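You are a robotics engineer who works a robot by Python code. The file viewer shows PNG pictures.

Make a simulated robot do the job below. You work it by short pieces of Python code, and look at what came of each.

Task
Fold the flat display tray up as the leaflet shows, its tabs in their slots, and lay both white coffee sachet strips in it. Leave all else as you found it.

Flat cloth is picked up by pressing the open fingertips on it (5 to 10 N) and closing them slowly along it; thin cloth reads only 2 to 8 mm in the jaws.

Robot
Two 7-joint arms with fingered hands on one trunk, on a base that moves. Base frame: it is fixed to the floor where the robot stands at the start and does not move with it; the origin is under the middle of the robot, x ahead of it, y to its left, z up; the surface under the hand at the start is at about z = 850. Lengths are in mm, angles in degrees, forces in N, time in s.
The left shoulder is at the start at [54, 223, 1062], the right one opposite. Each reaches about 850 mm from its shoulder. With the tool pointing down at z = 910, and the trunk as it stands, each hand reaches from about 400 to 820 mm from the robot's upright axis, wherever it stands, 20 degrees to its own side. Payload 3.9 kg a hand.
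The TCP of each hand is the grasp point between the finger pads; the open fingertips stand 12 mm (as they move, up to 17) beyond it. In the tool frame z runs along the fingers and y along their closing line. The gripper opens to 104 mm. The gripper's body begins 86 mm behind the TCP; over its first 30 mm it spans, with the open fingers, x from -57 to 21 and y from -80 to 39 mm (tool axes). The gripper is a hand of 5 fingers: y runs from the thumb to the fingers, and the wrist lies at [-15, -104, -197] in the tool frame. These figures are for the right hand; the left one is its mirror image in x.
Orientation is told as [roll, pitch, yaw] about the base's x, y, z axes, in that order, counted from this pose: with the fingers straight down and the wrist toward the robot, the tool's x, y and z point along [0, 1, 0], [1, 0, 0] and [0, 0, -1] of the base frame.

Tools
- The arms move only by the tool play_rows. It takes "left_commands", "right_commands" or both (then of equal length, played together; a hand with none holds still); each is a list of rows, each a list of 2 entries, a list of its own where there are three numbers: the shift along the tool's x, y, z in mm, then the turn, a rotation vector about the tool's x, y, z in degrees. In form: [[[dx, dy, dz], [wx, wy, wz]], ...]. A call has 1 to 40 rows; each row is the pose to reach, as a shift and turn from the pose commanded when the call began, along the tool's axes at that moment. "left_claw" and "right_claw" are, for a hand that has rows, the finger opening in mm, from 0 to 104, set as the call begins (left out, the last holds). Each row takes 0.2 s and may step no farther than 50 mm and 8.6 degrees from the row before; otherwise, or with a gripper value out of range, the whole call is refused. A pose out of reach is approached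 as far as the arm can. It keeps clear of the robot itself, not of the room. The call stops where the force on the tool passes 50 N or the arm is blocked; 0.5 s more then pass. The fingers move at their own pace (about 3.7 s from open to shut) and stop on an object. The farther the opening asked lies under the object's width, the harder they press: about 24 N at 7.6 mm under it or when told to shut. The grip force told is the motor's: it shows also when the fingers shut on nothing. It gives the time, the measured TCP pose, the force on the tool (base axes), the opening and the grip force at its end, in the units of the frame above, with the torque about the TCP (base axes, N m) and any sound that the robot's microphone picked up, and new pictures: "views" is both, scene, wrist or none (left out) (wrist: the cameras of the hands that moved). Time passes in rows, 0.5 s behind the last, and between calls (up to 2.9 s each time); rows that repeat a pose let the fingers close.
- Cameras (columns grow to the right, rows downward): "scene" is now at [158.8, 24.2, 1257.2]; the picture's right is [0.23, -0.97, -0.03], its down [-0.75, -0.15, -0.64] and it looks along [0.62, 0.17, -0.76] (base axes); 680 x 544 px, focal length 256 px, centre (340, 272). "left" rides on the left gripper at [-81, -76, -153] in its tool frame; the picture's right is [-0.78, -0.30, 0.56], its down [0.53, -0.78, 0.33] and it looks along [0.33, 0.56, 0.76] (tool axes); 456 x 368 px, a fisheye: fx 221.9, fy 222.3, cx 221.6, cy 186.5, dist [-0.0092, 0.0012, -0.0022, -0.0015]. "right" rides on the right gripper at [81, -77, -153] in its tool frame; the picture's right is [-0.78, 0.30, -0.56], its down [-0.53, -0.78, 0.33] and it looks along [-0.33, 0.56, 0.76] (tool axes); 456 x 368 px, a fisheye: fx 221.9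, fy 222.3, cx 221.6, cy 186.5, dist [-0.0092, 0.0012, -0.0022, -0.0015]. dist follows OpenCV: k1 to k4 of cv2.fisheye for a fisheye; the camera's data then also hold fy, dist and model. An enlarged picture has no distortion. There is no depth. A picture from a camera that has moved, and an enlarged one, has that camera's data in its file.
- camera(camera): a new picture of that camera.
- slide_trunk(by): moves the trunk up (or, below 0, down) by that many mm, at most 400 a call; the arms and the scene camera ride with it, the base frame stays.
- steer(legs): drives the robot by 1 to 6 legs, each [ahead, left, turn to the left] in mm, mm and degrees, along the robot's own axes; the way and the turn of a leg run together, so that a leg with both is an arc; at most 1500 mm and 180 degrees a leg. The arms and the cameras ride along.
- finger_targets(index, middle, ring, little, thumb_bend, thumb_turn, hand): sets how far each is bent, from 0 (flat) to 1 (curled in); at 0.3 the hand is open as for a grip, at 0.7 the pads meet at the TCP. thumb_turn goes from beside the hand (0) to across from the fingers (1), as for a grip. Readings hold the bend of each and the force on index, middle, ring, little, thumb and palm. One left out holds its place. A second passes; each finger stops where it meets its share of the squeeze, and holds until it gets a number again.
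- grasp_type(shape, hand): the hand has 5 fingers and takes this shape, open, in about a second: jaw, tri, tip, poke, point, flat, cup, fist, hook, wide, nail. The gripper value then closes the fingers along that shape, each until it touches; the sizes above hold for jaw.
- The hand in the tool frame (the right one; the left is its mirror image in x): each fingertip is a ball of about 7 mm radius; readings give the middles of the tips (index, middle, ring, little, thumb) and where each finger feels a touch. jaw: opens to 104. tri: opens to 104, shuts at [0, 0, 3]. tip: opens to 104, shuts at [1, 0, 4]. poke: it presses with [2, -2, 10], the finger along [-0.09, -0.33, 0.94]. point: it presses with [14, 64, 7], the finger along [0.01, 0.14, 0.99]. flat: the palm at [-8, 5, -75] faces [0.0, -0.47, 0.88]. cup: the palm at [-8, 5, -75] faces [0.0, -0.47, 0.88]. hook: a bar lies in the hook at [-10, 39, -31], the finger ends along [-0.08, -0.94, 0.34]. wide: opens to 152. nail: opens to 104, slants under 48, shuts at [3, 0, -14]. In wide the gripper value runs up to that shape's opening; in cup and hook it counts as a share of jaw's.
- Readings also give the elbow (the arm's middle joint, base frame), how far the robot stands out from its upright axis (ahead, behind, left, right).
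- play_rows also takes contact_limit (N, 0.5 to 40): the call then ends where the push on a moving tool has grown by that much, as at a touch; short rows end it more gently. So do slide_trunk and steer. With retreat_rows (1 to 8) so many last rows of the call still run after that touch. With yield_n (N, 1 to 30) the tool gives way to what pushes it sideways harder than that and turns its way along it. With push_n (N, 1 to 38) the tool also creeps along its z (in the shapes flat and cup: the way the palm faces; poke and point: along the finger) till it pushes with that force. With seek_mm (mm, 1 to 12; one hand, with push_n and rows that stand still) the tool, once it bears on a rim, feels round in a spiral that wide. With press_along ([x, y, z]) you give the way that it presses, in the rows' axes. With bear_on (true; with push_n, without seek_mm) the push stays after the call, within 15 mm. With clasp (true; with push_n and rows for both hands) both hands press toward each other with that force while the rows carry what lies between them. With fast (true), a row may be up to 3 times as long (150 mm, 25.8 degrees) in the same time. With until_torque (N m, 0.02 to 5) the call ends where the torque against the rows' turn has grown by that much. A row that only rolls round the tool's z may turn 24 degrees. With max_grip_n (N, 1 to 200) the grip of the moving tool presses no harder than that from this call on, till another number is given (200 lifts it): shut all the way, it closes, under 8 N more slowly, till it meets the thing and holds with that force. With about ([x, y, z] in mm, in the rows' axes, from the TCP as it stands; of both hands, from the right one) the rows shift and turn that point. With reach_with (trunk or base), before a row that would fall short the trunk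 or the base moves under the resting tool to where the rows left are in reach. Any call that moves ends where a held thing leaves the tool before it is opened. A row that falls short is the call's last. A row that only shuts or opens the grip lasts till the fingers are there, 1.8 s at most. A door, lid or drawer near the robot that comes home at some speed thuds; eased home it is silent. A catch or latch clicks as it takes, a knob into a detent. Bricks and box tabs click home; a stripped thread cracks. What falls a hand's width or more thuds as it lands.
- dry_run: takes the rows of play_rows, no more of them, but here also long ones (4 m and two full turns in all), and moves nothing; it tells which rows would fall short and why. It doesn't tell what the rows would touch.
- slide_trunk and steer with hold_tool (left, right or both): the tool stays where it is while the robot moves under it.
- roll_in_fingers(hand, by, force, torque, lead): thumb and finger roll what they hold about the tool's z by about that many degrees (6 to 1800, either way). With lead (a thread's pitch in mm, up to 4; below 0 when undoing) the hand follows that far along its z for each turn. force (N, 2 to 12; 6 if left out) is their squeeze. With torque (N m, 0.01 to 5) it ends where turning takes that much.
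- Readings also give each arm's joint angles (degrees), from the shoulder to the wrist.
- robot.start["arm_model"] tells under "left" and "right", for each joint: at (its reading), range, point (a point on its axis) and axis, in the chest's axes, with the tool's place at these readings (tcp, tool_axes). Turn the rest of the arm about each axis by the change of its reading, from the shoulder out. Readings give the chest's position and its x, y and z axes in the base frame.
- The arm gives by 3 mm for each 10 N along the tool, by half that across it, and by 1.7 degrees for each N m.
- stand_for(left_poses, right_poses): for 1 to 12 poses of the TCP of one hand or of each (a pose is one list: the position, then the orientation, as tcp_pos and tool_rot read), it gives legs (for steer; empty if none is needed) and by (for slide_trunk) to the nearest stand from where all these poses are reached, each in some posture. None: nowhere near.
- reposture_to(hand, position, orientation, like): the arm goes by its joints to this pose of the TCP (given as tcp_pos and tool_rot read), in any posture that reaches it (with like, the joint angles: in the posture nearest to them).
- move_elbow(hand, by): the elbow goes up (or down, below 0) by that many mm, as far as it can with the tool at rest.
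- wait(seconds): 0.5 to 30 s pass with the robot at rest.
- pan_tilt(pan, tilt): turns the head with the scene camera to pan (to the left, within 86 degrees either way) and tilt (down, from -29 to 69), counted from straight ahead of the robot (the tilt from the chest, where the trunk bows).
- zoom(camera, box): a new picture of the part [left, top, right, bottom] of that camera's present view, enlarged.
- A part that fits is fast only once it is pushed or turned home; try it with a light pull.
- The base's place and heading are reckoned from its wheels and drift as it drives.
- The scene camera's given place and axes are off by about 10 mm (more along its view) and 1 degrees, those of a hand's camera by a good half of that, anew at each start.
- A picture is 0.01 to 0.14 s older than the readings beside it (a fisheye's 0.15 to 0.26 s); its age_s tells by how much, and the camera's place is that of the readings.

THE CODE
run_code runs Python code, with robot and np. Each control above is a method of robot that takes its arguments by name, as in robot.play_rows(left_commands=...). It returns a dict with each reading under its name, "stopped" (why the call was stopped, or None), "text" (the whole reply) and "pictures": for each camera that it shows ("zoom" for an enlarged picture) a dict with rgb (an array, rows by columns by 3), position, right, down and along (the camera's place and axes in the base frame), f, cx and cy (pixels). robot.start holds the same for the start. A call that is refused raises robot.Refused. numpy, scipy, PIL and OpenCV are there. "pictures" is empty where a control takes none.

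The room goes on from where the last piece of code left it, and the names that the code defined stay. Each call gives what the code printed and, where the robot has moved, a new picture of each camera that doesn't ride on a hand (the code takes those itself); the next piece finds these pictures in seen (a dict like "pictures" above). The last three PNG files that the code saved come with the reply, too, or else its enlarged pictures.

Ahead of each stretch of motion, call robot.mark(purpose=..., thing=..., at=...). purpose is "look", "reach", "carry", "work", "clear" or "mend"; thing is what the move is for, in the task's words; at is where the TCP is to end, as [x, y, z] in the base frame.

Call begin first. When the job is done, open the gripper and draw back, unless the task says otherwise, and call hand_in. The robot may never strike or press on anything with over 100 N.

Request:
begin()

```text
The code runs in /workdir/runs/start0.
t: 0.0
left_tcp_pos: [353.8, 337.1, 1059.4]
left_tool_rot: [0.0, 0.1, -0.1]
left_wrist_force: [0.7, -0.4, -0.2]
left_torque: [-0.01, 0.03, 0.0]
left_finger_gap: 103.7
left_grasp_force: 0.0
left_shape: jaw
left_bend: [0.3, 0.3, 0.3, 0.3, 0.3, 0.97]
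left_finger forces: [0.0, 0.0, 0.1, 0.0, 0.0, 0.0]
left_fingertips: [[-5.4, 58.3, 2.7], [10.9, 58.3, 3.9], [28.3, 60.1, -0.5], [42.7, 56.9, -19.1], [0.1, -59.8, 2.1]]
left_joint angles: [74.2, 73.7, -12.4, 130.0, 89.6, -112.2, 45.8]
left_elbow: [147.7, 535.8, 1039.0]
right_tcp_pos: [436.6, -1.2, 990.1]
right_tool_rot: [-0.1, 0.1, -0.1]
right_wrist_force: [0.3, 0.5, -0.6]
right_torque: [0.02, 0.02, 0.0]
right_finger_gap: 103.7
right_grasp_force: 0.0
right_shape: jaw
right_bend: [0.3, 0.3, 0.3, 0.3, 0.3, 0.97]
right_finger forces: [0.1, 0.0, 0.0, 0.0, 0.0, 0.0]
right_fingertips: [[6.3, 57.1, 2.9], [-10.9, 59.5, 3.8], [-28.1, 58.8, 0.2], [-43.1, 57.5, -19.2], [0.1, -58.6, 2.0]]
right_joint angles: [105.2, 18.1, -71.6, 116.2, -113.6, 108.8, -90.6]
right_elbow: [369.0, -307.8, 1103.5]
trunk travel left (down, up): [-185.0, 206.0]
robot x, y, heading: [1.0, 1.2, -0.1]
stands out: [513.0, 420.0, 615.0, 370.0]
chest position: [14.7, 1.4, 1067.5]
chest axes: [[0.9882, -0.0002, -0.1529], [0.0, 1.0, -0.0016], [0.1529, 0.0016, 0.9882]]
head pan, tilt: [13.4, 41.3]
at 0 s; pictures: scene
```

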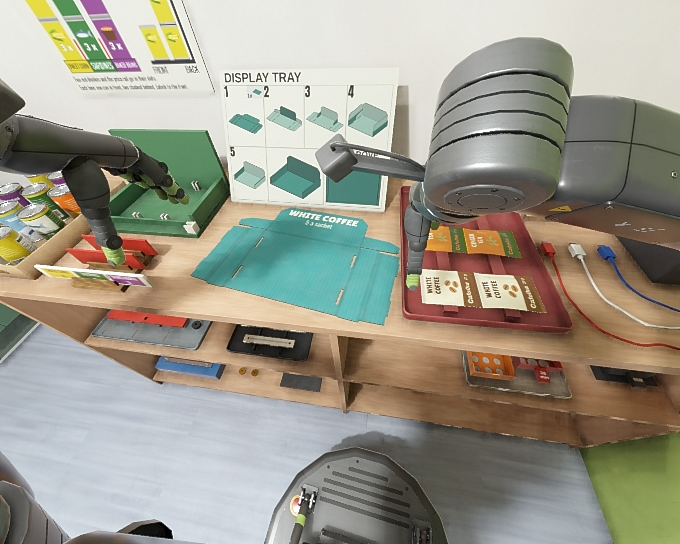

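```python
from PIL import Image
import numpy as np
def save(p,name):
    Image.fromarray(np.asarray(p['rgb']).astype(np.uint8)).save(name)
r=robot.zoom(camera='scene',box=[215,60,405,215]); save(r['pictures']['zoom'],'a.png'); print(r['text'])
r=robot.zoom(camera='scene',box=[185,190,415,340]); save(r['pictures']['zoom'],'b.png');print(r['text'])
r=robot.zoom(camera='scene',box=[390,190,590,350]); save(r['pictures']['zoom'],'c.png');print(r['text'])
print(robot.start.keys())
print(robot.start['arm_model'])
```

```text
3.51 times; it has an f, cx and cy of its own
2.96 times; it has an f, cx and cy of its own
3.40 times; it has an f, cx and cy of its own
dict_keys(['stopped', 'text', 't', 'left_tcp_pos', 'left_tool_rot', 'left_wrist_force', 'left_torque', 'left_finger_gap', 'left_grasp_force', 'left_shape', 'left_bend', 'left_finger forces', 'left_fingertips', 'left_joint angles', 'left_elbow', 'right_tcp_pos', 'right_tool_rot', 'right_wrist_force', 'right_torque', 'right_finger_gap', 'right_grasp_force', 'right_shape', 'right_bend', 'right_finger forces', 'right_fingertips', 'right_joint angles', 'right_elbow', 'trunk travel left (down, up)', 'robot x, y, heading', 'stands out', 'chest position', 'chest axes', 'head pan, tilt', 'pictures', 'arm_model'])
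{'left': {'at': [74.17, 73.66, -12.36, 130.05, 89.63, -112.19, 45.8], 'range': [[-66.0, 170.0], [-23.0, 147.0], [-147.0, 147.0], [2.0, 144.0], [-164.0, 164.0], [-115.0, 115.0], [-172.0, 172.0]], 'point': [[38.6, 151.8, 0.7], [38.6, 221.3, 0.8], [65.2, 315.7, -6.5], [136.5, 534.5, -6.0], [164.0, 484.1, 74.4], [201.1, 347.4, 223.5], [240.5, 347.5, 185.1]], 'axis': [[0.0002, -1.0, -0.0016], [0.2717, -0.0015, 0.9624], [-0.2706, -0.9598, 0.0749], [0.844, -0.274, -0.461], [-0.1803, 0.6646, -0.7251], [-0.4995, -0.6969, -0.5146], [-0.7164, -0.0016, 0.6977]], 'slides': [False, False, False, False, False, False, False], 'tcp': [334.4, 332.8, 44.4], 'tool_axes': [[-0.0009, 1.0, 0.0014], [0.9883, 0.0006, 0.1523], [0.1523, 0.0015, -0.9883]]}, 'right': {'at': [105.15, 18.13, -71.59, 116.22, -113.65, 108.82, -90.64], 'range': [[-66.0, 170.0], [-23.0, 147.0], [-147.0, 147.0], [2.0, 144.0], [-164.0, 164.0], [-115.0, 115.0], [-172.0, 172.0]], 'point': [[38.7, -155.3, 0.2], [38.7, -224.8, 0.1], [128.8, -255.4, 24.6], [343.1, -308.7, 89.4], [339.7, -214.8, 119.9], [293.6, -20.3, 168.1], [333.0, -20.2, 129.7]], 'axis': [[0.0002, -1.0, -0.0016], [0.2626, 0.0016, -0.9649], [0.9171, -0.3113, 0.2491], [-0.3439, -0.3017, 0.8892], [-0.2243, 0.946, 0.2342], [-0.6973, 0.0121, -0.7167], [0.7167, 0.0016, -0.6973]], 'slides': [False, False, False, False, False, False, False], 'tcp': [426.9, -4.9, -10.9], 'tool_axes': [[-0.0005, 1.0, 0.0019], [0.9883, 0.0002, 0.1528], [0.1528, 0.0019, -0.9883]]}}
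at 0 s; pictures: a.png, b.png, c.png
```

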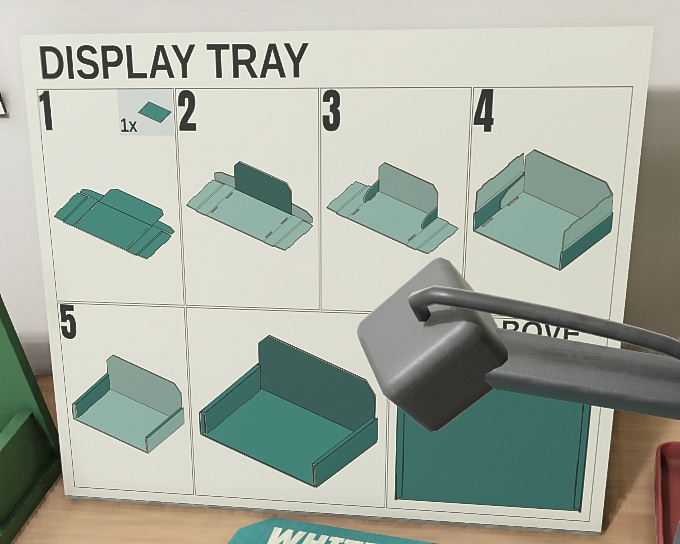

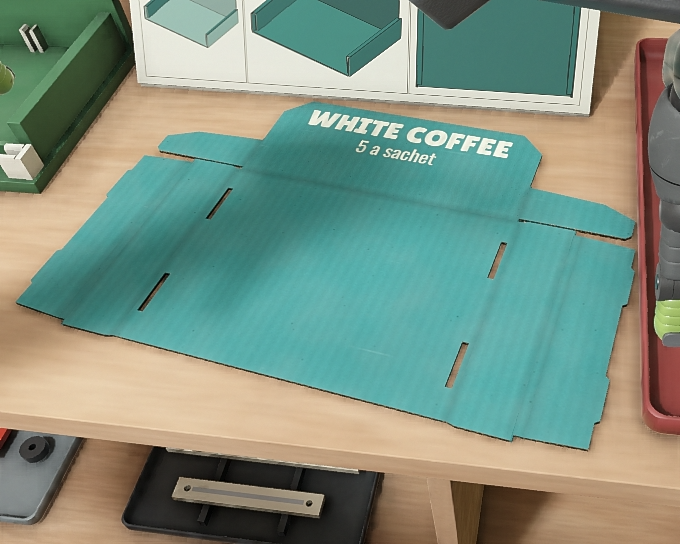

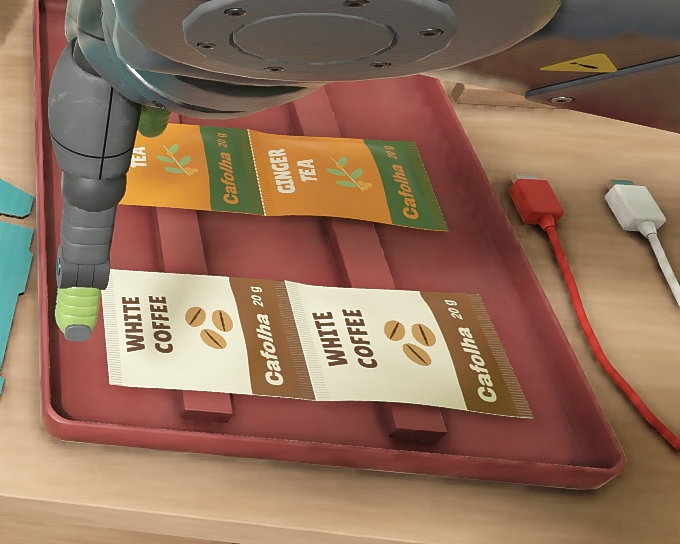

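```python
r=robot.zoom(camera='scene',box=[220,80,310,152]); save(r['pictures']['zoom'],'a.png'); print(r['text'])
r=robot.zoom(camera='scene',box=[300,80,400,152]); save(r['pictures']['zoom'],'b.png');print(r['text'])
r=robot.zoom(camera='scene',box=[225,140,330,210]); save(r['pictures']['zoom'],'c.png');print(r['text'])
```

```text
7.55 times; it has an f, cx and cy of its own
6.80 times; it has an f, cx and cy of its own
6.48 times; it has an f, cx and cy of its own
at 0 s; pictures: a.png, b.png, c.png
```

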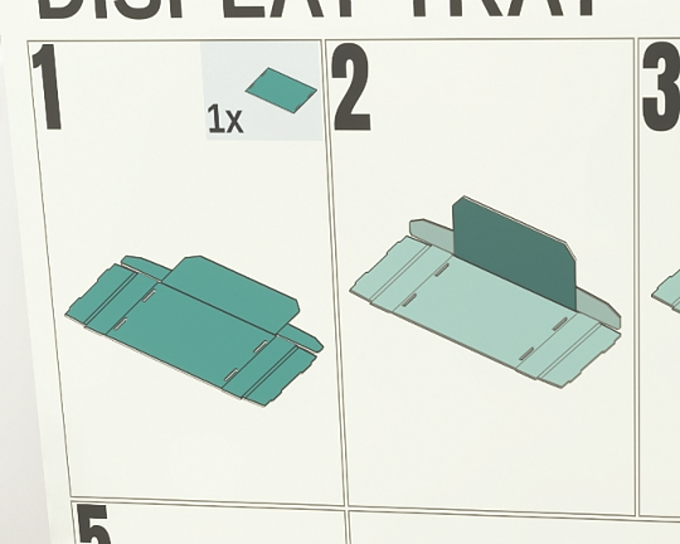

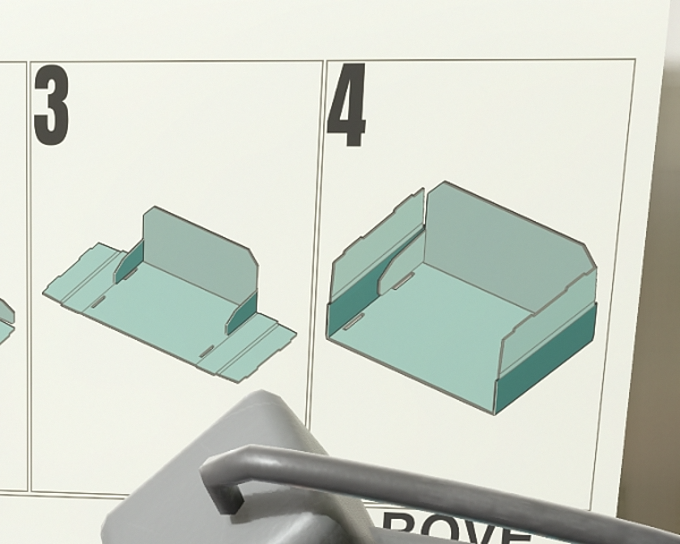

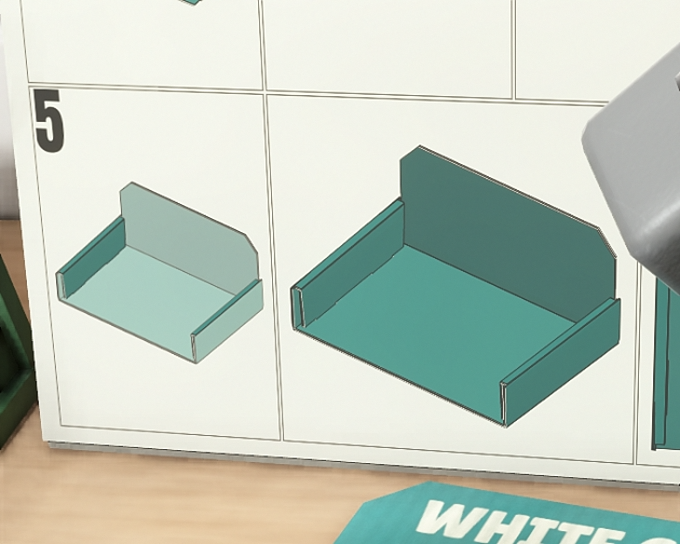

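```python
r=robot.camera(camera='left'); L0=r['pictures']['left']; save(L0,'a.png'); print(r['text'])
r=robot.camera(camera='right'); R0=r['pictures']['right']; save(R0,'b.png');print(r['text'])
S0=robot.camera(camera='scene')['pictures']['scene']
for p in (L0,R0,S0): print({k:v for k,v in p.items() if k!='rgb'})
```

```text
taken
taken
{'position': array([ 278.3,  255. , 1211.9]), 'right': array([-0.2958, -0.7775, -0.5549]), 'down': array([-0.7782,  0.5331, -0.3322]), 'along': array([ 0.554 ,  0.3336, -0.7627]), 'f': 221.9, 'cx': 221.6, 'cy': 186.5, 'fy': 222.3, 'dist': array([-0.0092,  0.0012, -0.0022, -0.0015]), 'model': 'fisheye', 'age_s': 0.236}
{'position': array([ 360.3,   80. , 1142.9]), 'right': array([ 0.2981, -0.7746,  0.5578]), 'down': array([-0.7765, -0.5367, -0.3303]), 'along': array([ 0.5552, -0.3346, -0.7615]), 'f': 221.9, 'cx': 221.6, 'cy': 186.5, 'fy': 222.3, 'dist': array([-0.0092,  0.0012, -0.0022, -0.0015]), 'model': 'fisheye', 'age_s': 0.177}
{'position': array([ 158.8,   24.2, 1257.2]), 'right': array([ 0.2296, -0.9727, -0.034 ]), 'down': array([-0.7495, -0.1545, -0.6437]), 'along': array([ 0.6209,  0.1733, -0.7645]), 'f': 255.9, 'cx': 340.0, 'cy': 272.0, 'age_s': 0.05}
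at 0 s; pictures: a.png, b.png
```

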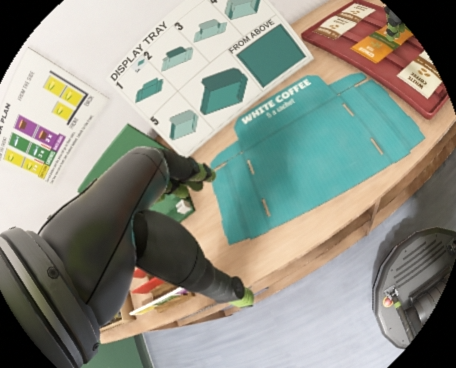

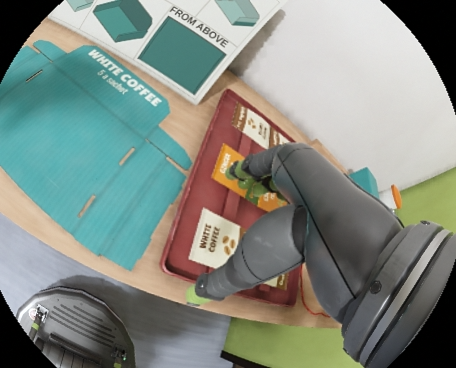

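```python
def zoom(cam,box,name=None):
    r=robot.zoom(camera=cam,box=box); p=r['pictures']['zoom']
    if name: save(p,name)
    return p
ZL1=zoom('left',[290,0,450,128],'a.png')
ZR1=zoom('right',[190,70,330,183],'b.png')
ZR2=zoom('right',[0,30,230,280],'c.png')
for p in (ZL1,ZR1,ZR2): print({k:v for k,v in p.items() if k!='rgb'},p['rgb'].shape)
```

```text
{'position': array([ 278.3,  255. , 1211.9]), 'right': array([-0.2958, -0.7775, -0.5549]), 'down': array([-0.7782,  0.5331, -0.3322]), 'along': array([ 0.554 ,  0.3336, -0.7627]), 'f': 244.5, 'cx': -68.5, 'cy': 524.2, 'age_s': 0.236} (456, 456, 3)
{'position': array([ 360.3,   80. , 1142.9]), 'right': array([ 0.2981, -0.7746,  0.5578]), 'down': array([-0.7765, -0.5367, -0.3303]), 'along': array([ 0.5552, -0.3346, -0.7615]), 'f': 602.3, 'cx': 95.6, 'cy': 425.9, 'age_s': 0.177} (456, 456, 3)
{'position': array([ 360.3,   80. , 1142.9]), 'right': array([ 0.2981, -0.7746,  0.5578]), 'down': array([-0.7765, -0.5367, -0.3303]), 'along': array([ 0.5552, -0.3346, -0.7615]), 'f': 156.7, 'cx': 335.8, 'cy': 335.8, 'age_s': 0.177} (456, 456, 3)
at 0 s; pictures: a.png, b.png, c.png
```

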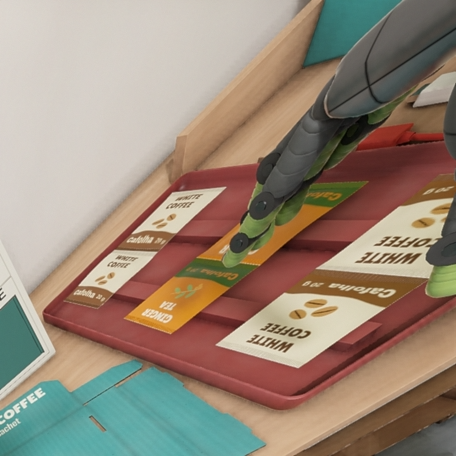

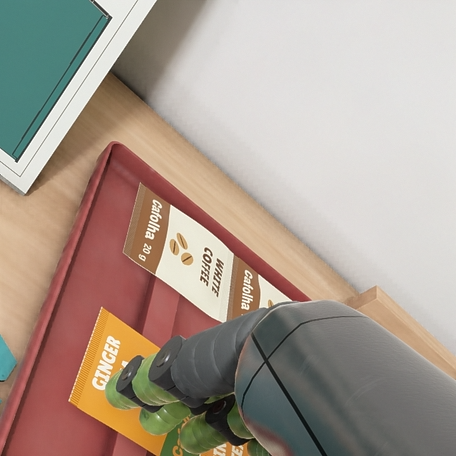

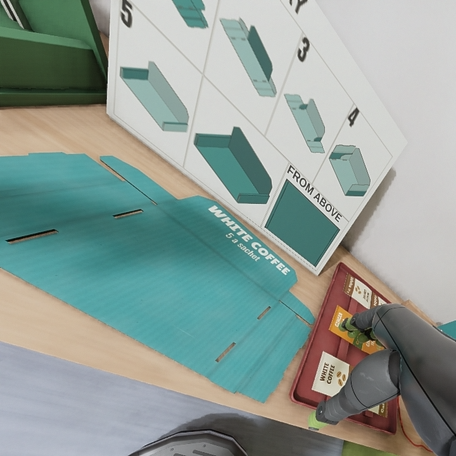

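```python
import cv2
from PIL import ImageDraw
def proj(p,P):
    P=np.asarray(P,float); d=P-p['position']
    x=d@p['right']; y=d@p['down']; z=d@p['along']
    if p.get('model')=='fisheye':
        r=np.hypot(x,y); th=np.arctan2(r,z); k=p['dist']
        td=th*(1+k[0]*th**2+k[1]*th**4+k[2]*th**6+k[3]*th**8)
        return np.stack([p['cx']+p['f']*td*x/np.maximum(r,1e-9), p['cy']+p['fy']*td*y/np.maximum(r,1e-9)],-1)
    z=np.where(z>1e-3,z,1e-3)
    return np.stack([p['cx']+p['f']*x/z,p['cy']+p['f']*y/z],-1)
def ray(p,uv):
    u,v=uv
    if p.get('model')=='fisheye':
        a=(u-p['cx'])/p['f']; b=(v-p['cy'])/p['fy']; td=np.hypot(a,b); th=td; k=p['dist']
        for i in range(20): th=td/(1+k[0]*th**2+k[1]*th**4+k[2]*th**6+k[3]*th**8)
        s=np.sin(th)/max(td,1e-9); d=np.array([a*s,b*s,np.cos(th)])
    else:
        d=np.array([(u-p['cx'])/p['f'],(v-p['cy'])/p['f'],1.0])
    w=d[0]*p['right']+d[1]*p['down']+d[2]*p['along']
    return w/np.linalg.norm(w)
def onz(p,uv,z=850):
    d=ray(p,uv); t=(z-p['position'][2])/d[2]; return p['position']+t*d
def tri(obs):
    A=np.zeros((3,3));b=np.zeros(3)
    for p,uv in obs:
        d=ray(p,uv);M=np.eye(3)-np.outer(d,d);A+=M;b+=M@p['position']
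    X=np.linalg.solve(A,b)
    res=[np.linalg.norm((np.eye(3)-np.outer(ray(p,uv),ray(p,uv)))@(X-p['position'])) for p,uv in obs]
    return X,res
def ortho(p,xr,yr,z=850,s=2,name=None,grid=50):
    # image: up = +x, left = +y
    H=int((xr[1]-xr[0])*s);W=int((yr[1]-yr[0])*s)
    xs=xr[1]-(np.arange(H)+.5)/s; ys=yr[1]-(np.arange(W)+.5)/s
    X,Y=np.meshgrid(xs,ys,indexing='ij')
    uv=proj(p,np.stack([X,Y,np.full_like(X,z)],-1)).astype(np.float32)
    im=cv2.remap(np.asarray(p['rgb']).astype(np.uint8),uv[...,0]-.5,uv[...,1]-.5,cv2.INTER_CUBIC)
    I=Image.fromarray(im)
    if grid:
        D=ImageDraw.Draw(I)
        for x in range(int(np.ceil(xr[0]/grid))*grid,int(xr[1]),grid):
            for y in range(int(np.ceil(yr[0]/grid))*grid,int(yr[1]),grid):
                u=(yr[1]-y)*s;v=(xr[1]-x)*s
                D.line([u-3,v,u+3,v],fill=(255,0,0));D.line([u,v-3,u,v+3],fill=(255,0,0))
            D.text((2,(xr[1]-x)*s),str(x),fill=(0,0,255))
        for y in range(int(np.ceil(yr[0]/grid))*grid,int(yr[1]),grid):
            D.text(((yr[1]-y)*s,2),str(y),fill=(0,0,255))
    if name: I.save(name)
    return I
ZS1=zoom('scene',[185,190,415,340])
ortho(ZS1,(380,680),(-40,440),852,2.2,'a.png')
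ortho(L0,(380,680),(-40,440),852,2.2,'b.png')
ortho(R0,(380,680),(-40,440),852,2.2,'c.png')
```

```text
at 0 s; pictures: a.png, b.png, c.png
```

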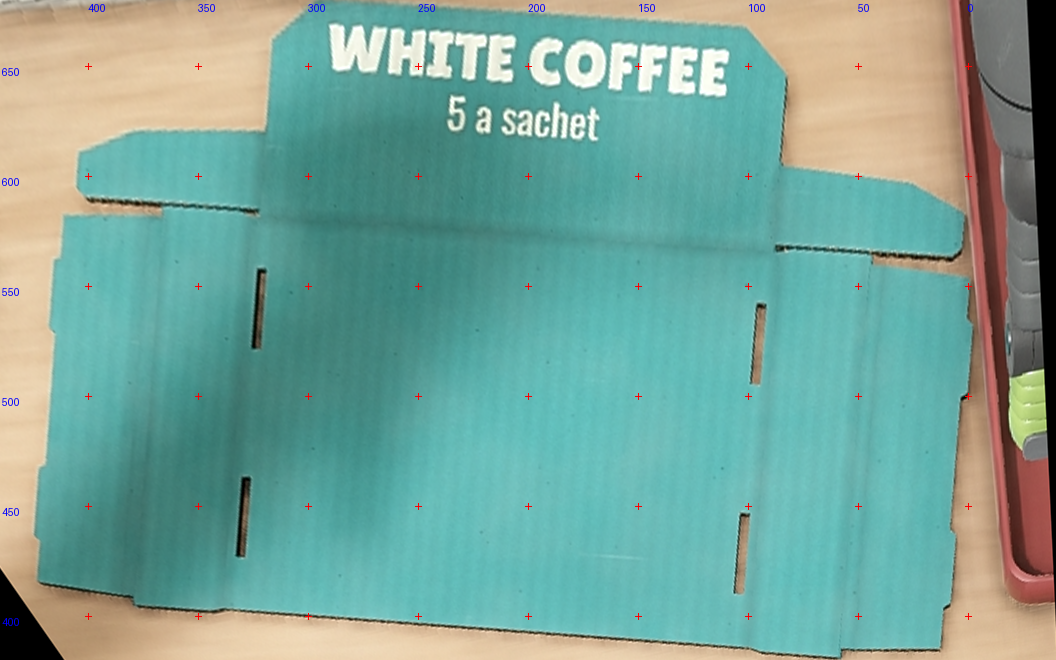

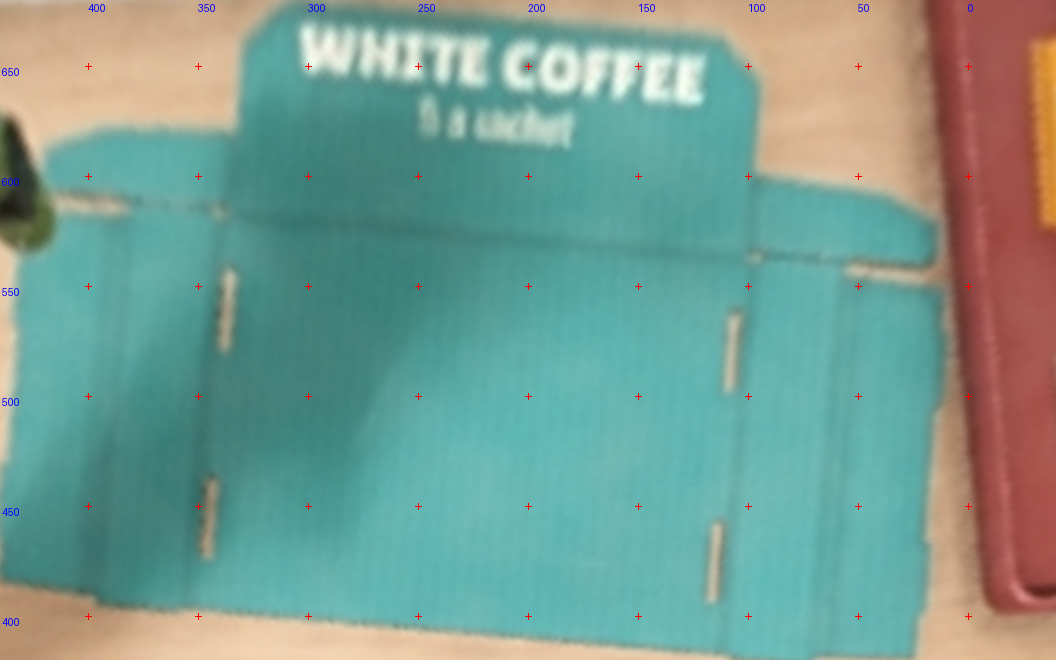

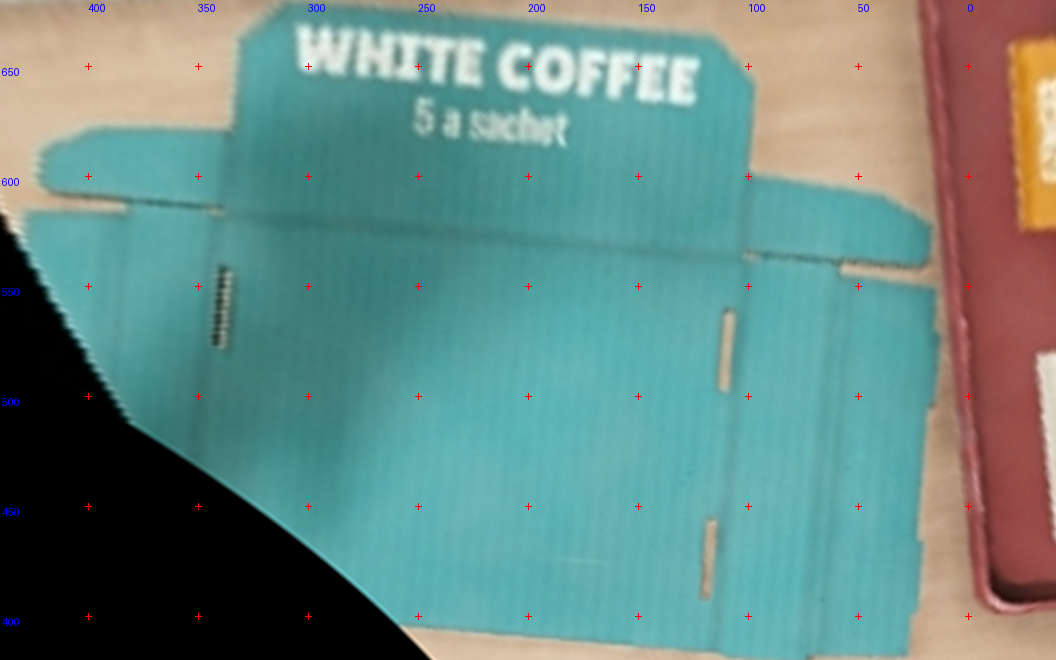

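```python
ortho(S0,(300,900),(-400,750),852,1.0,'a.png',100)
Z=zoom('scene',[340,215,420,279],'b.png')
Z=zoom('scene',[320,270,400,334],'c.png')
```

```text
at 0 s; pictures: a.png, b.png, c.png
```

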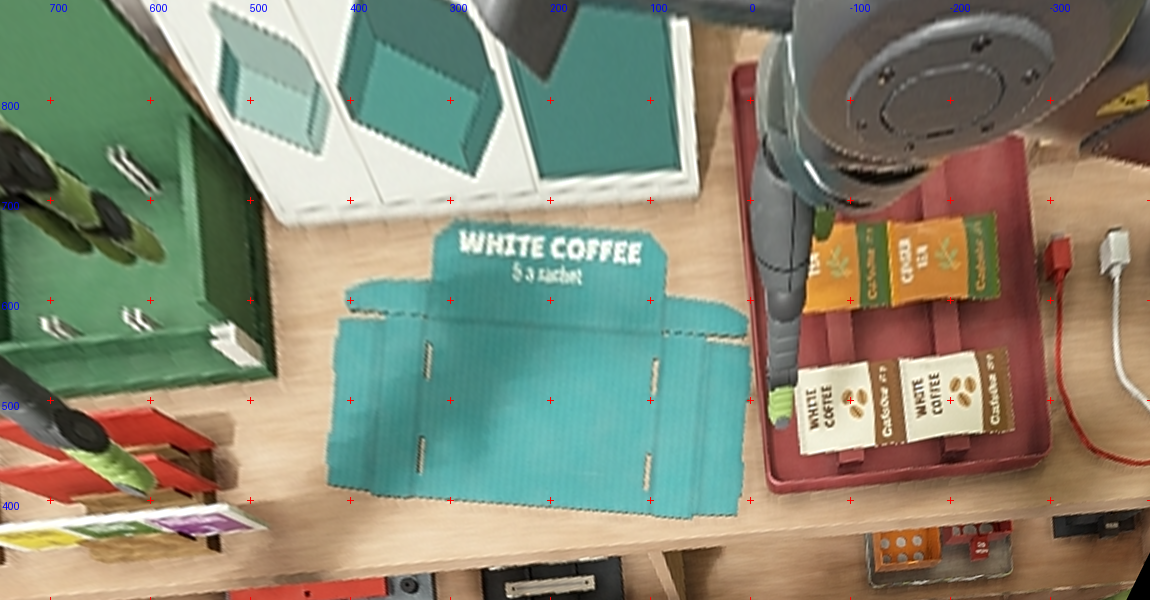

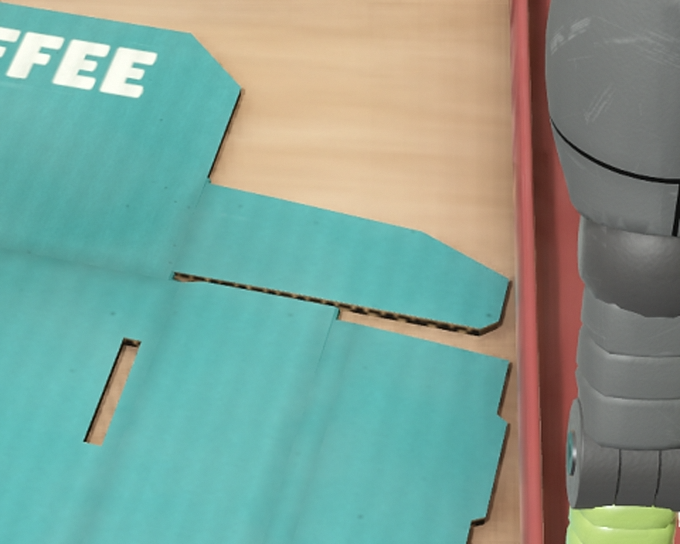

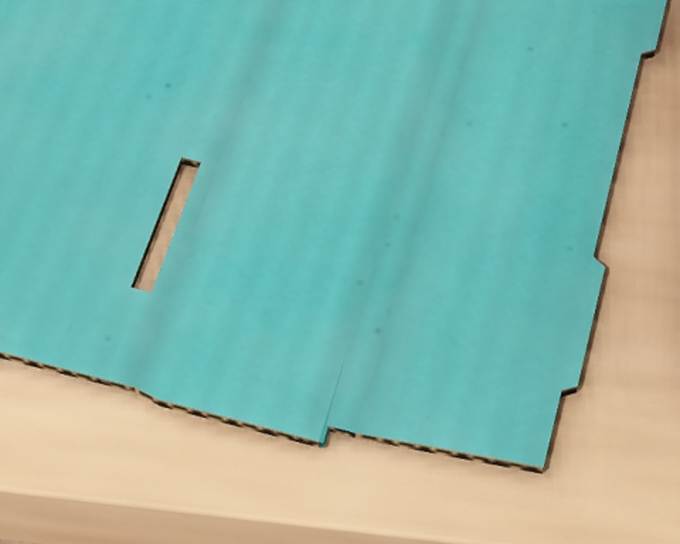

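```python
Z=zoom('scene',[215,190,305,262],'a.png')
Z=zoom('scene',[185,240,275,312],'b.png')
Z=zoom('scene',[20,110,260,310],'c.png')
```

```text
at 0 s; pictures: a.png, b.png, c.png
```

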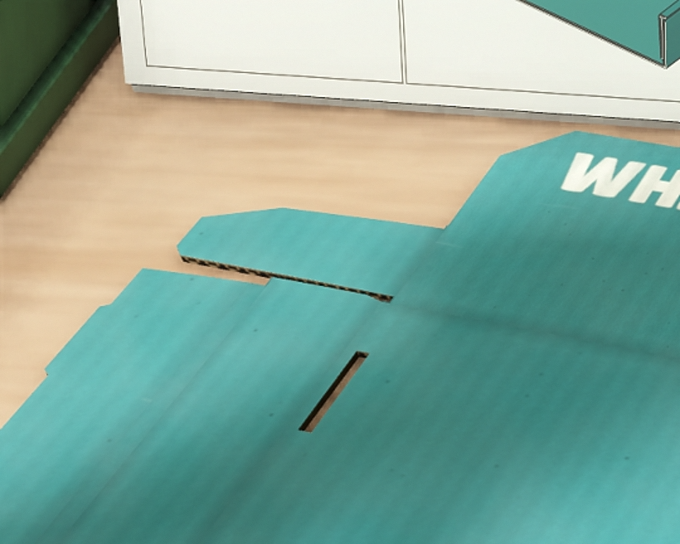

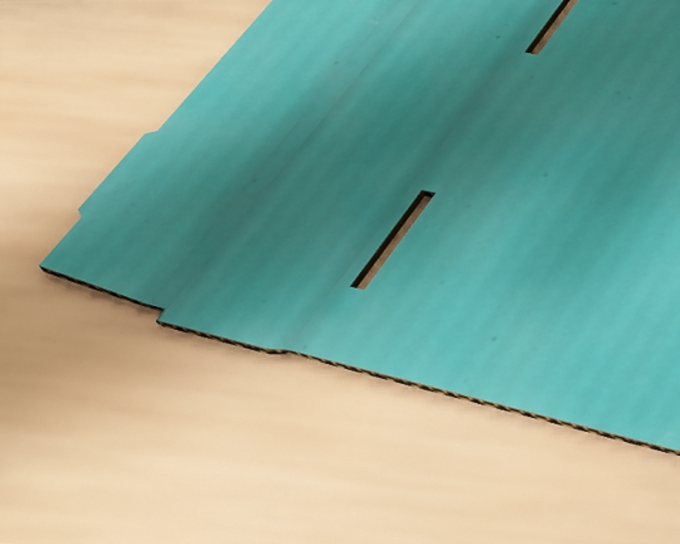

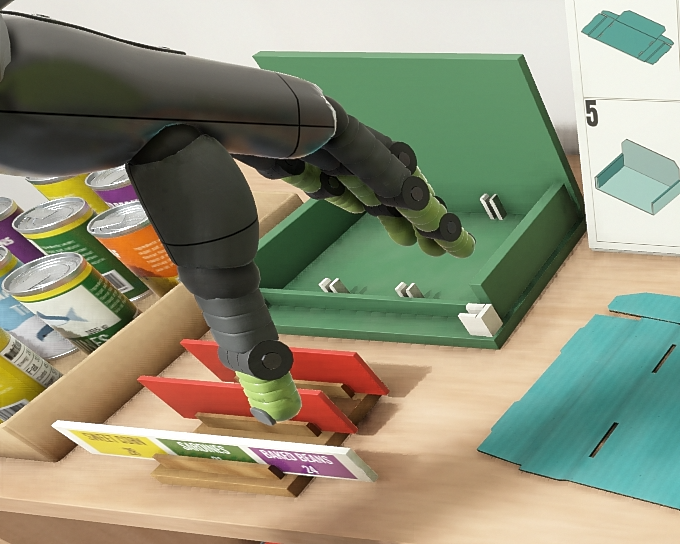

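```python
Z=zoom('scene',[60,120,210,280],'a.png')
Z=zoom('left',[130,120,270,330],'b.png')
Z=zoom('right',[170,130,320,320],'c.png')
```

```text
at 0 s; pictures: a.png, b.png, c.png
```

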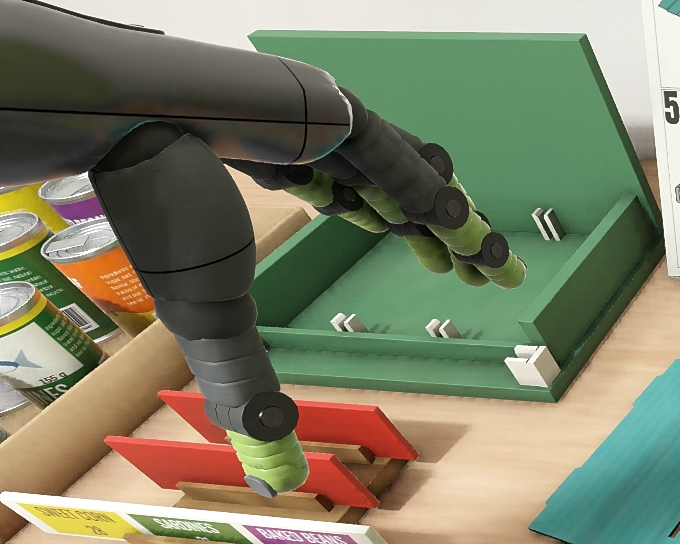

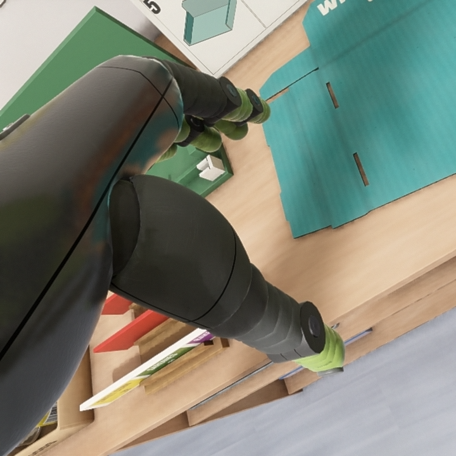

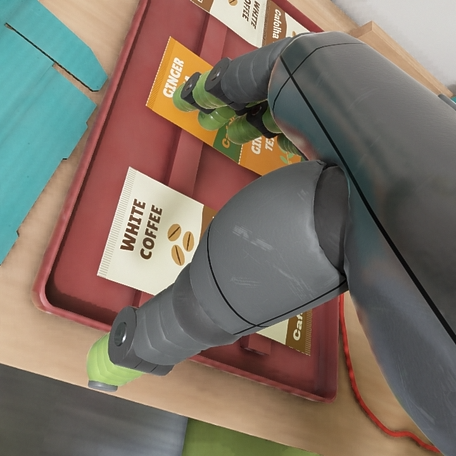

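```python
def zoom_at(cam,base,P,half):
    # zoom on world box around P
    P=np.array(P,float)
    C=np.array([P+[a*half,b*half,0] for a in(-1,1) for b in(-1,1)])
    uv=proj(base,C); lo=uv.min(0)-2; hi=uv.max(0)+2
    H,W=base['rgb'].shape[:2]
    box=[max(0,lo[0]),max(0,lo[1]),min(W,hi[0]),min(H,hi[1])]
    if box[2]-box[0]<8 or box[3]-box[1]<8: return None
    return zoom(cam,[int(round(b)) for b in box])
def tiles(cam,base,xr,yr,z,step):
    out=[]
    for x in np.arange(xr[0]+step/2,xr[1],step):
        for y in np.arange(yr[0]+step/2,yr[1],step):
            try: p=zoom_at(cam,base,[x,y,z],step/2+6)
            except robot.Refused as e: p=None
            if p is not None: out.append(((x,y),p))
    return out
def mosaic(T,xr,yr,z,s,step):
    H=int((xr[1]-xr[0])*s);W=int((yr[1]-yr[0])*s)
    im=np.zeros((H,W,3),np.uint8)
    for (x,y),p in T:
        a=(max(x-step/2,xr[0]),min(x+step/2,xr[1]));b=(max(y-step/2,yr[0]),min(y+step/2,yr[1]))
        I=np.asarray(ortho(p,a,b,z,s,None,0))
        v=int(round((xr[1]-a[1])*s));u=int(round((yr[1]-b[1])*s))
        im[v:v+I.shape[0],u:u+I.shape[1]]=I
    return im
import time
t=time.time()
XR=(370,710);YR=(-30,480);ST=85
TS=tiles('scene',S0,XR,YR,852,ST);TL=tiles('left',L0,XR,YR,852,ST);TR=tiles('right',R0,XR,YR,852,ST)
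print(time.time()-t,len(TS),len(TL),len(TR))
MS,ML,MR=[mosaic(T,XR,YR,852,3,ST) for T in(TS,TL,TR)]
for m,n in zip((MS,ML,MR),'abc'): Image.fromarray(m).save(n+'.png')
```

```text
47.40999174118042 24 24 23
at 0 s; pictures: a.png, b.png, c.png
```

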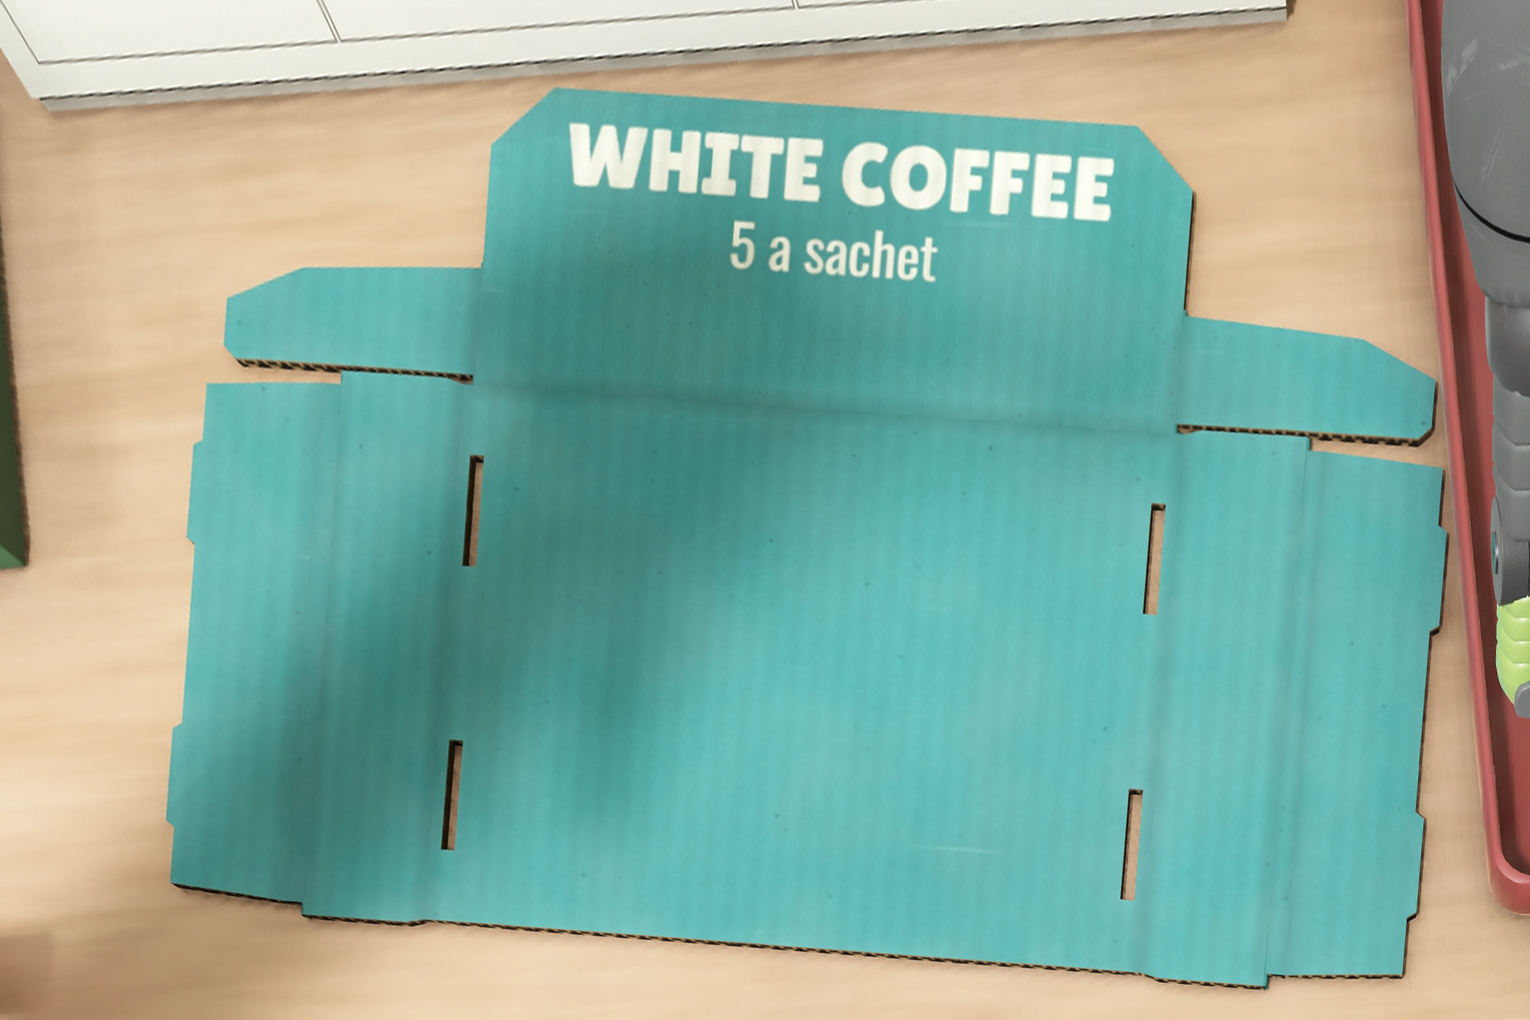

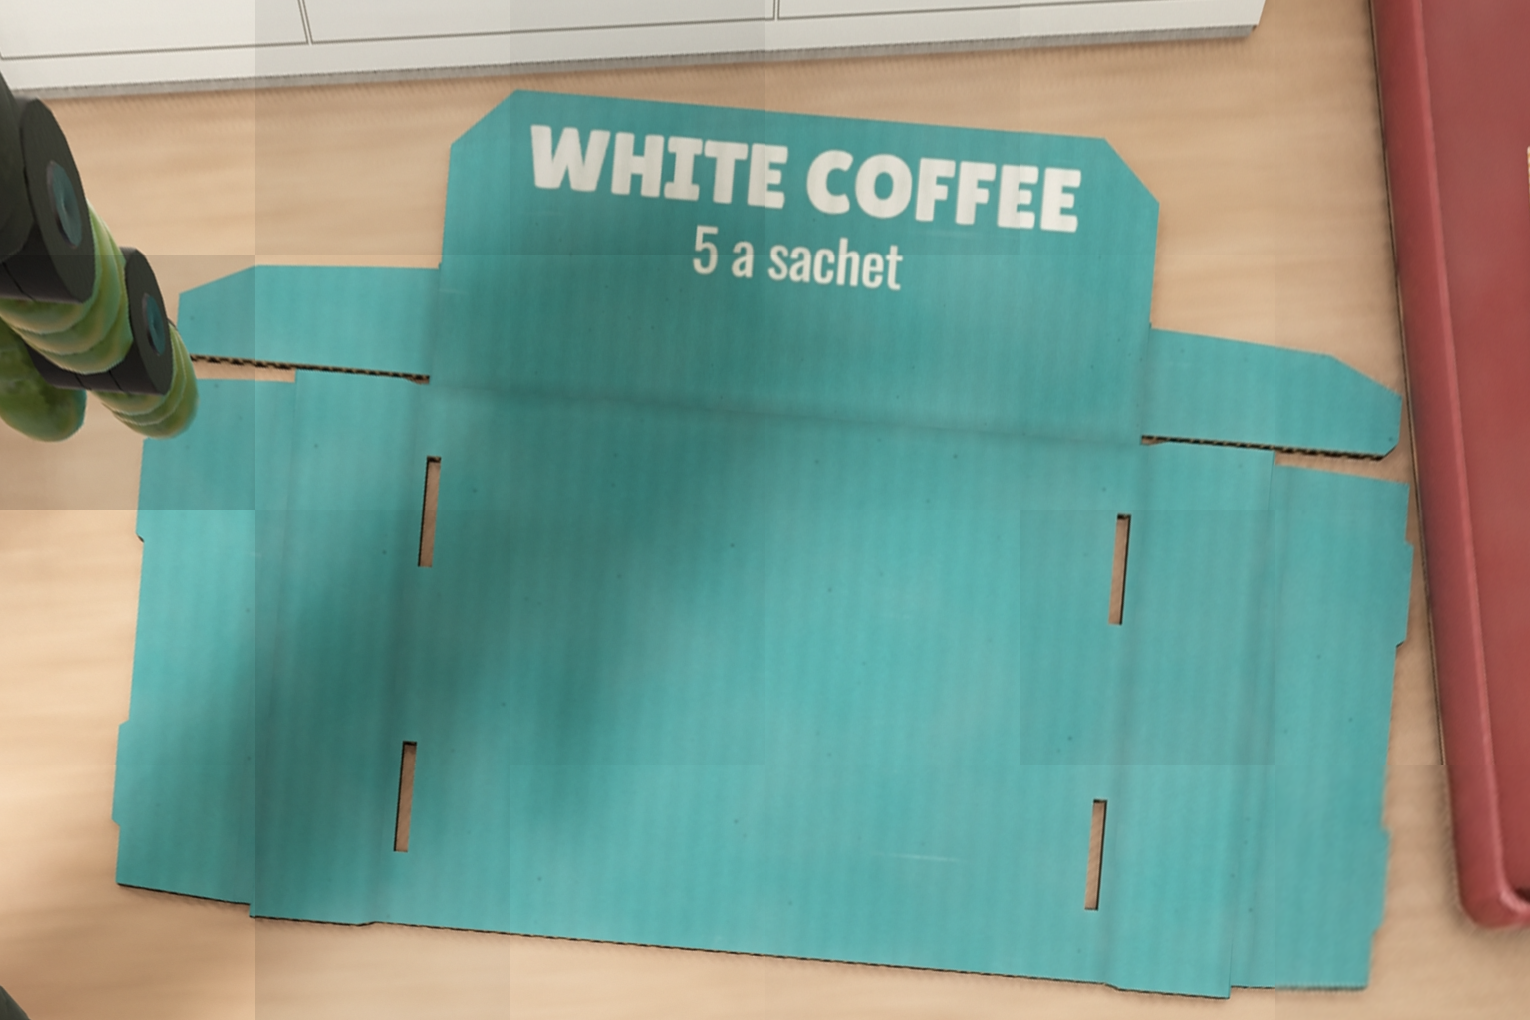

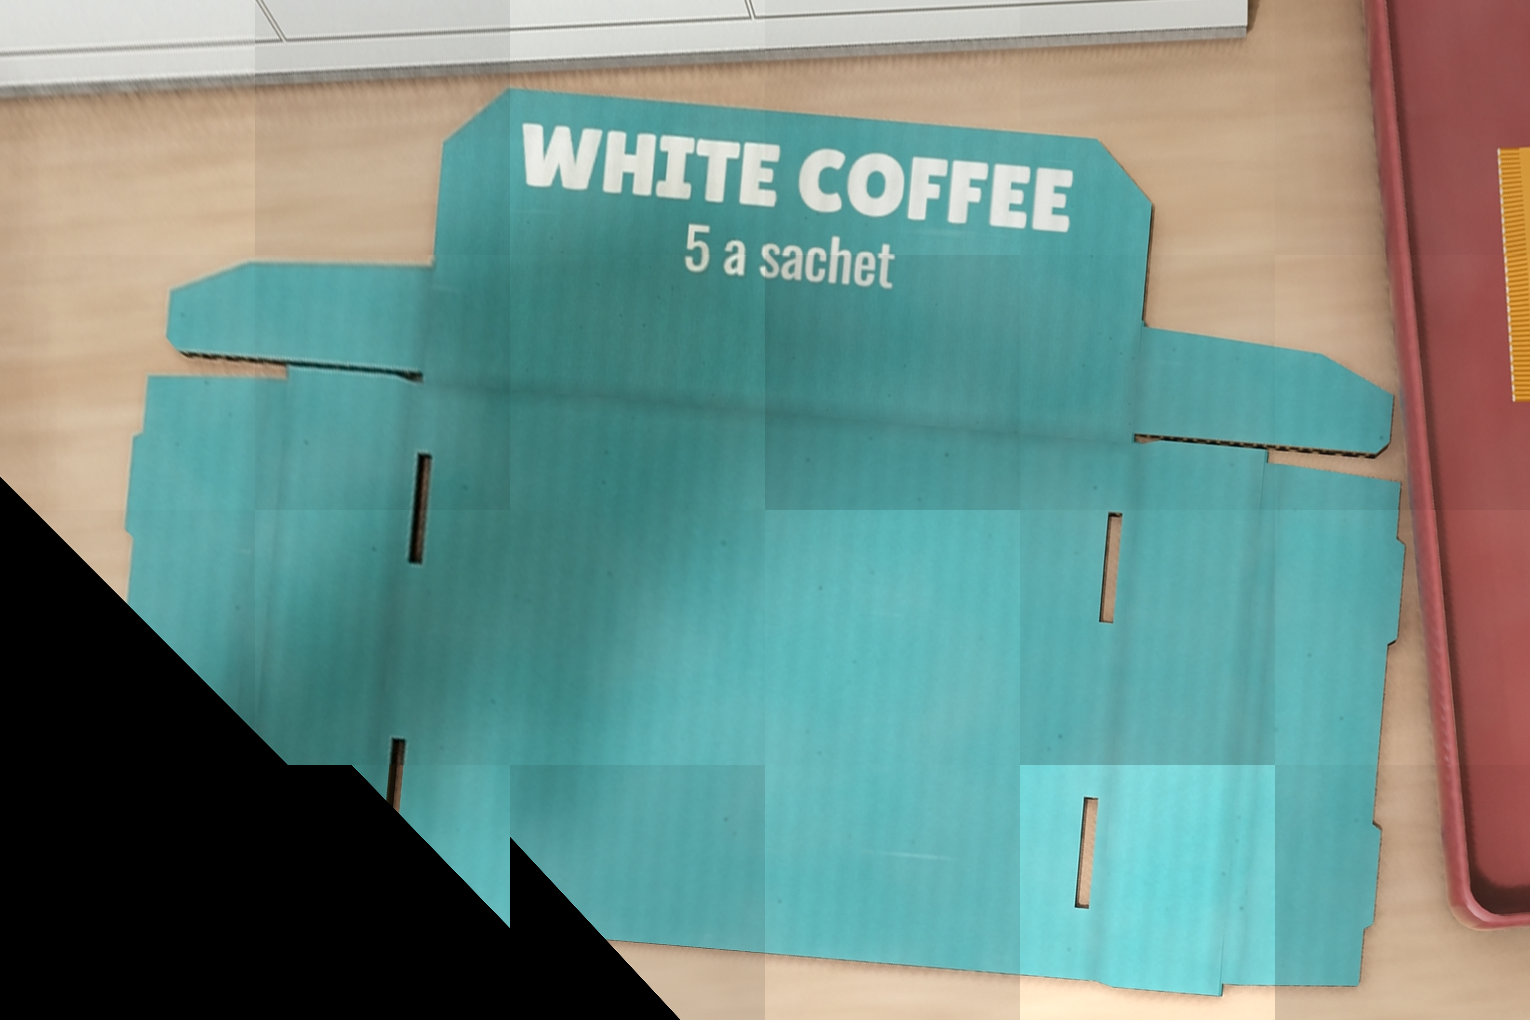

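```python
from scipy.spatial.transform import Rotation as Rot
R0m=np.array([[0,1,0],[1,0,0],[0,0,-1.]]).T
def Rm(rpy): return Rot.from_euler('xyz',rpy,degrees=True).as_matrix()@R0m
def rpy(R): return Rot.from_matrix(R@R0m.T).as_euler('xyz',degrees=True)
st=robot.start
def tipsW(r,h): return np.array(r[h+'_tcp_pos'])+np.array(r[h+'_fingertips'])@Rm(r[h+'_tool_rot']).T
def zpt(cam,base,P,hw):
    u,v=proj(base,P); return zoom(cam,[int(u-hw),int(v-hw),int(u+hw),int(v+hw)])
def mark(p,Ps,rad=None,col=(255,0,0)):
    I=Image.fromarray(np.asarray(p['rgb']).astype(np.uint8));D=ImageDraw.Draw(I)
    for P in Ps:
        u,v=proj(p,P); D.line([u-4,v,u+4,v],fill=col);D.line([u,v-4,u,v+4],fill=col)
    return I
def hcat(Is,name):
    H=max(i.size[1] for i in Is);W=sum(i.size[0] for i in Is);O=Image.new('RGB',(W,H));x=0
    for i in Is: O.paste(i,(x,0));x+=i.size[0]
    O.save(name)
tl=tipsW(st,'left');tr=tipsW(st,'right')
F={}
F['S_lt']=zpt('scene',S0,tl[4],28);F['S_li']=zpt('scene',S0,tl[0],28);F['S_rt']=zpt('scene',S0,tr[4],28)
F['L_lt']=zpt('left',L0,tl[4],28);F['L_li']=zpt('left',L0,tl[0],28);F['L_ri']=zoom('left',[370,0,430,60])
F['R_rt']=zpt('right',R0,tr[4],28);F['R_ri']=zpt('right',R0,tr[0],28)
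A=np.vstack([tl,tr])
hcat([mark(F[k],A) for k in('S_lt','S_li','S_rt')],'a.png')
hcat([mark(F[k],A) for k in('L_lt','L_li','L_ri')],'b.png')
hcat([mark(F[k],A) for k in('R_rt','R_ri')],'c.png')
```

```text
at 0 s; pictures: b.png, c.png
```

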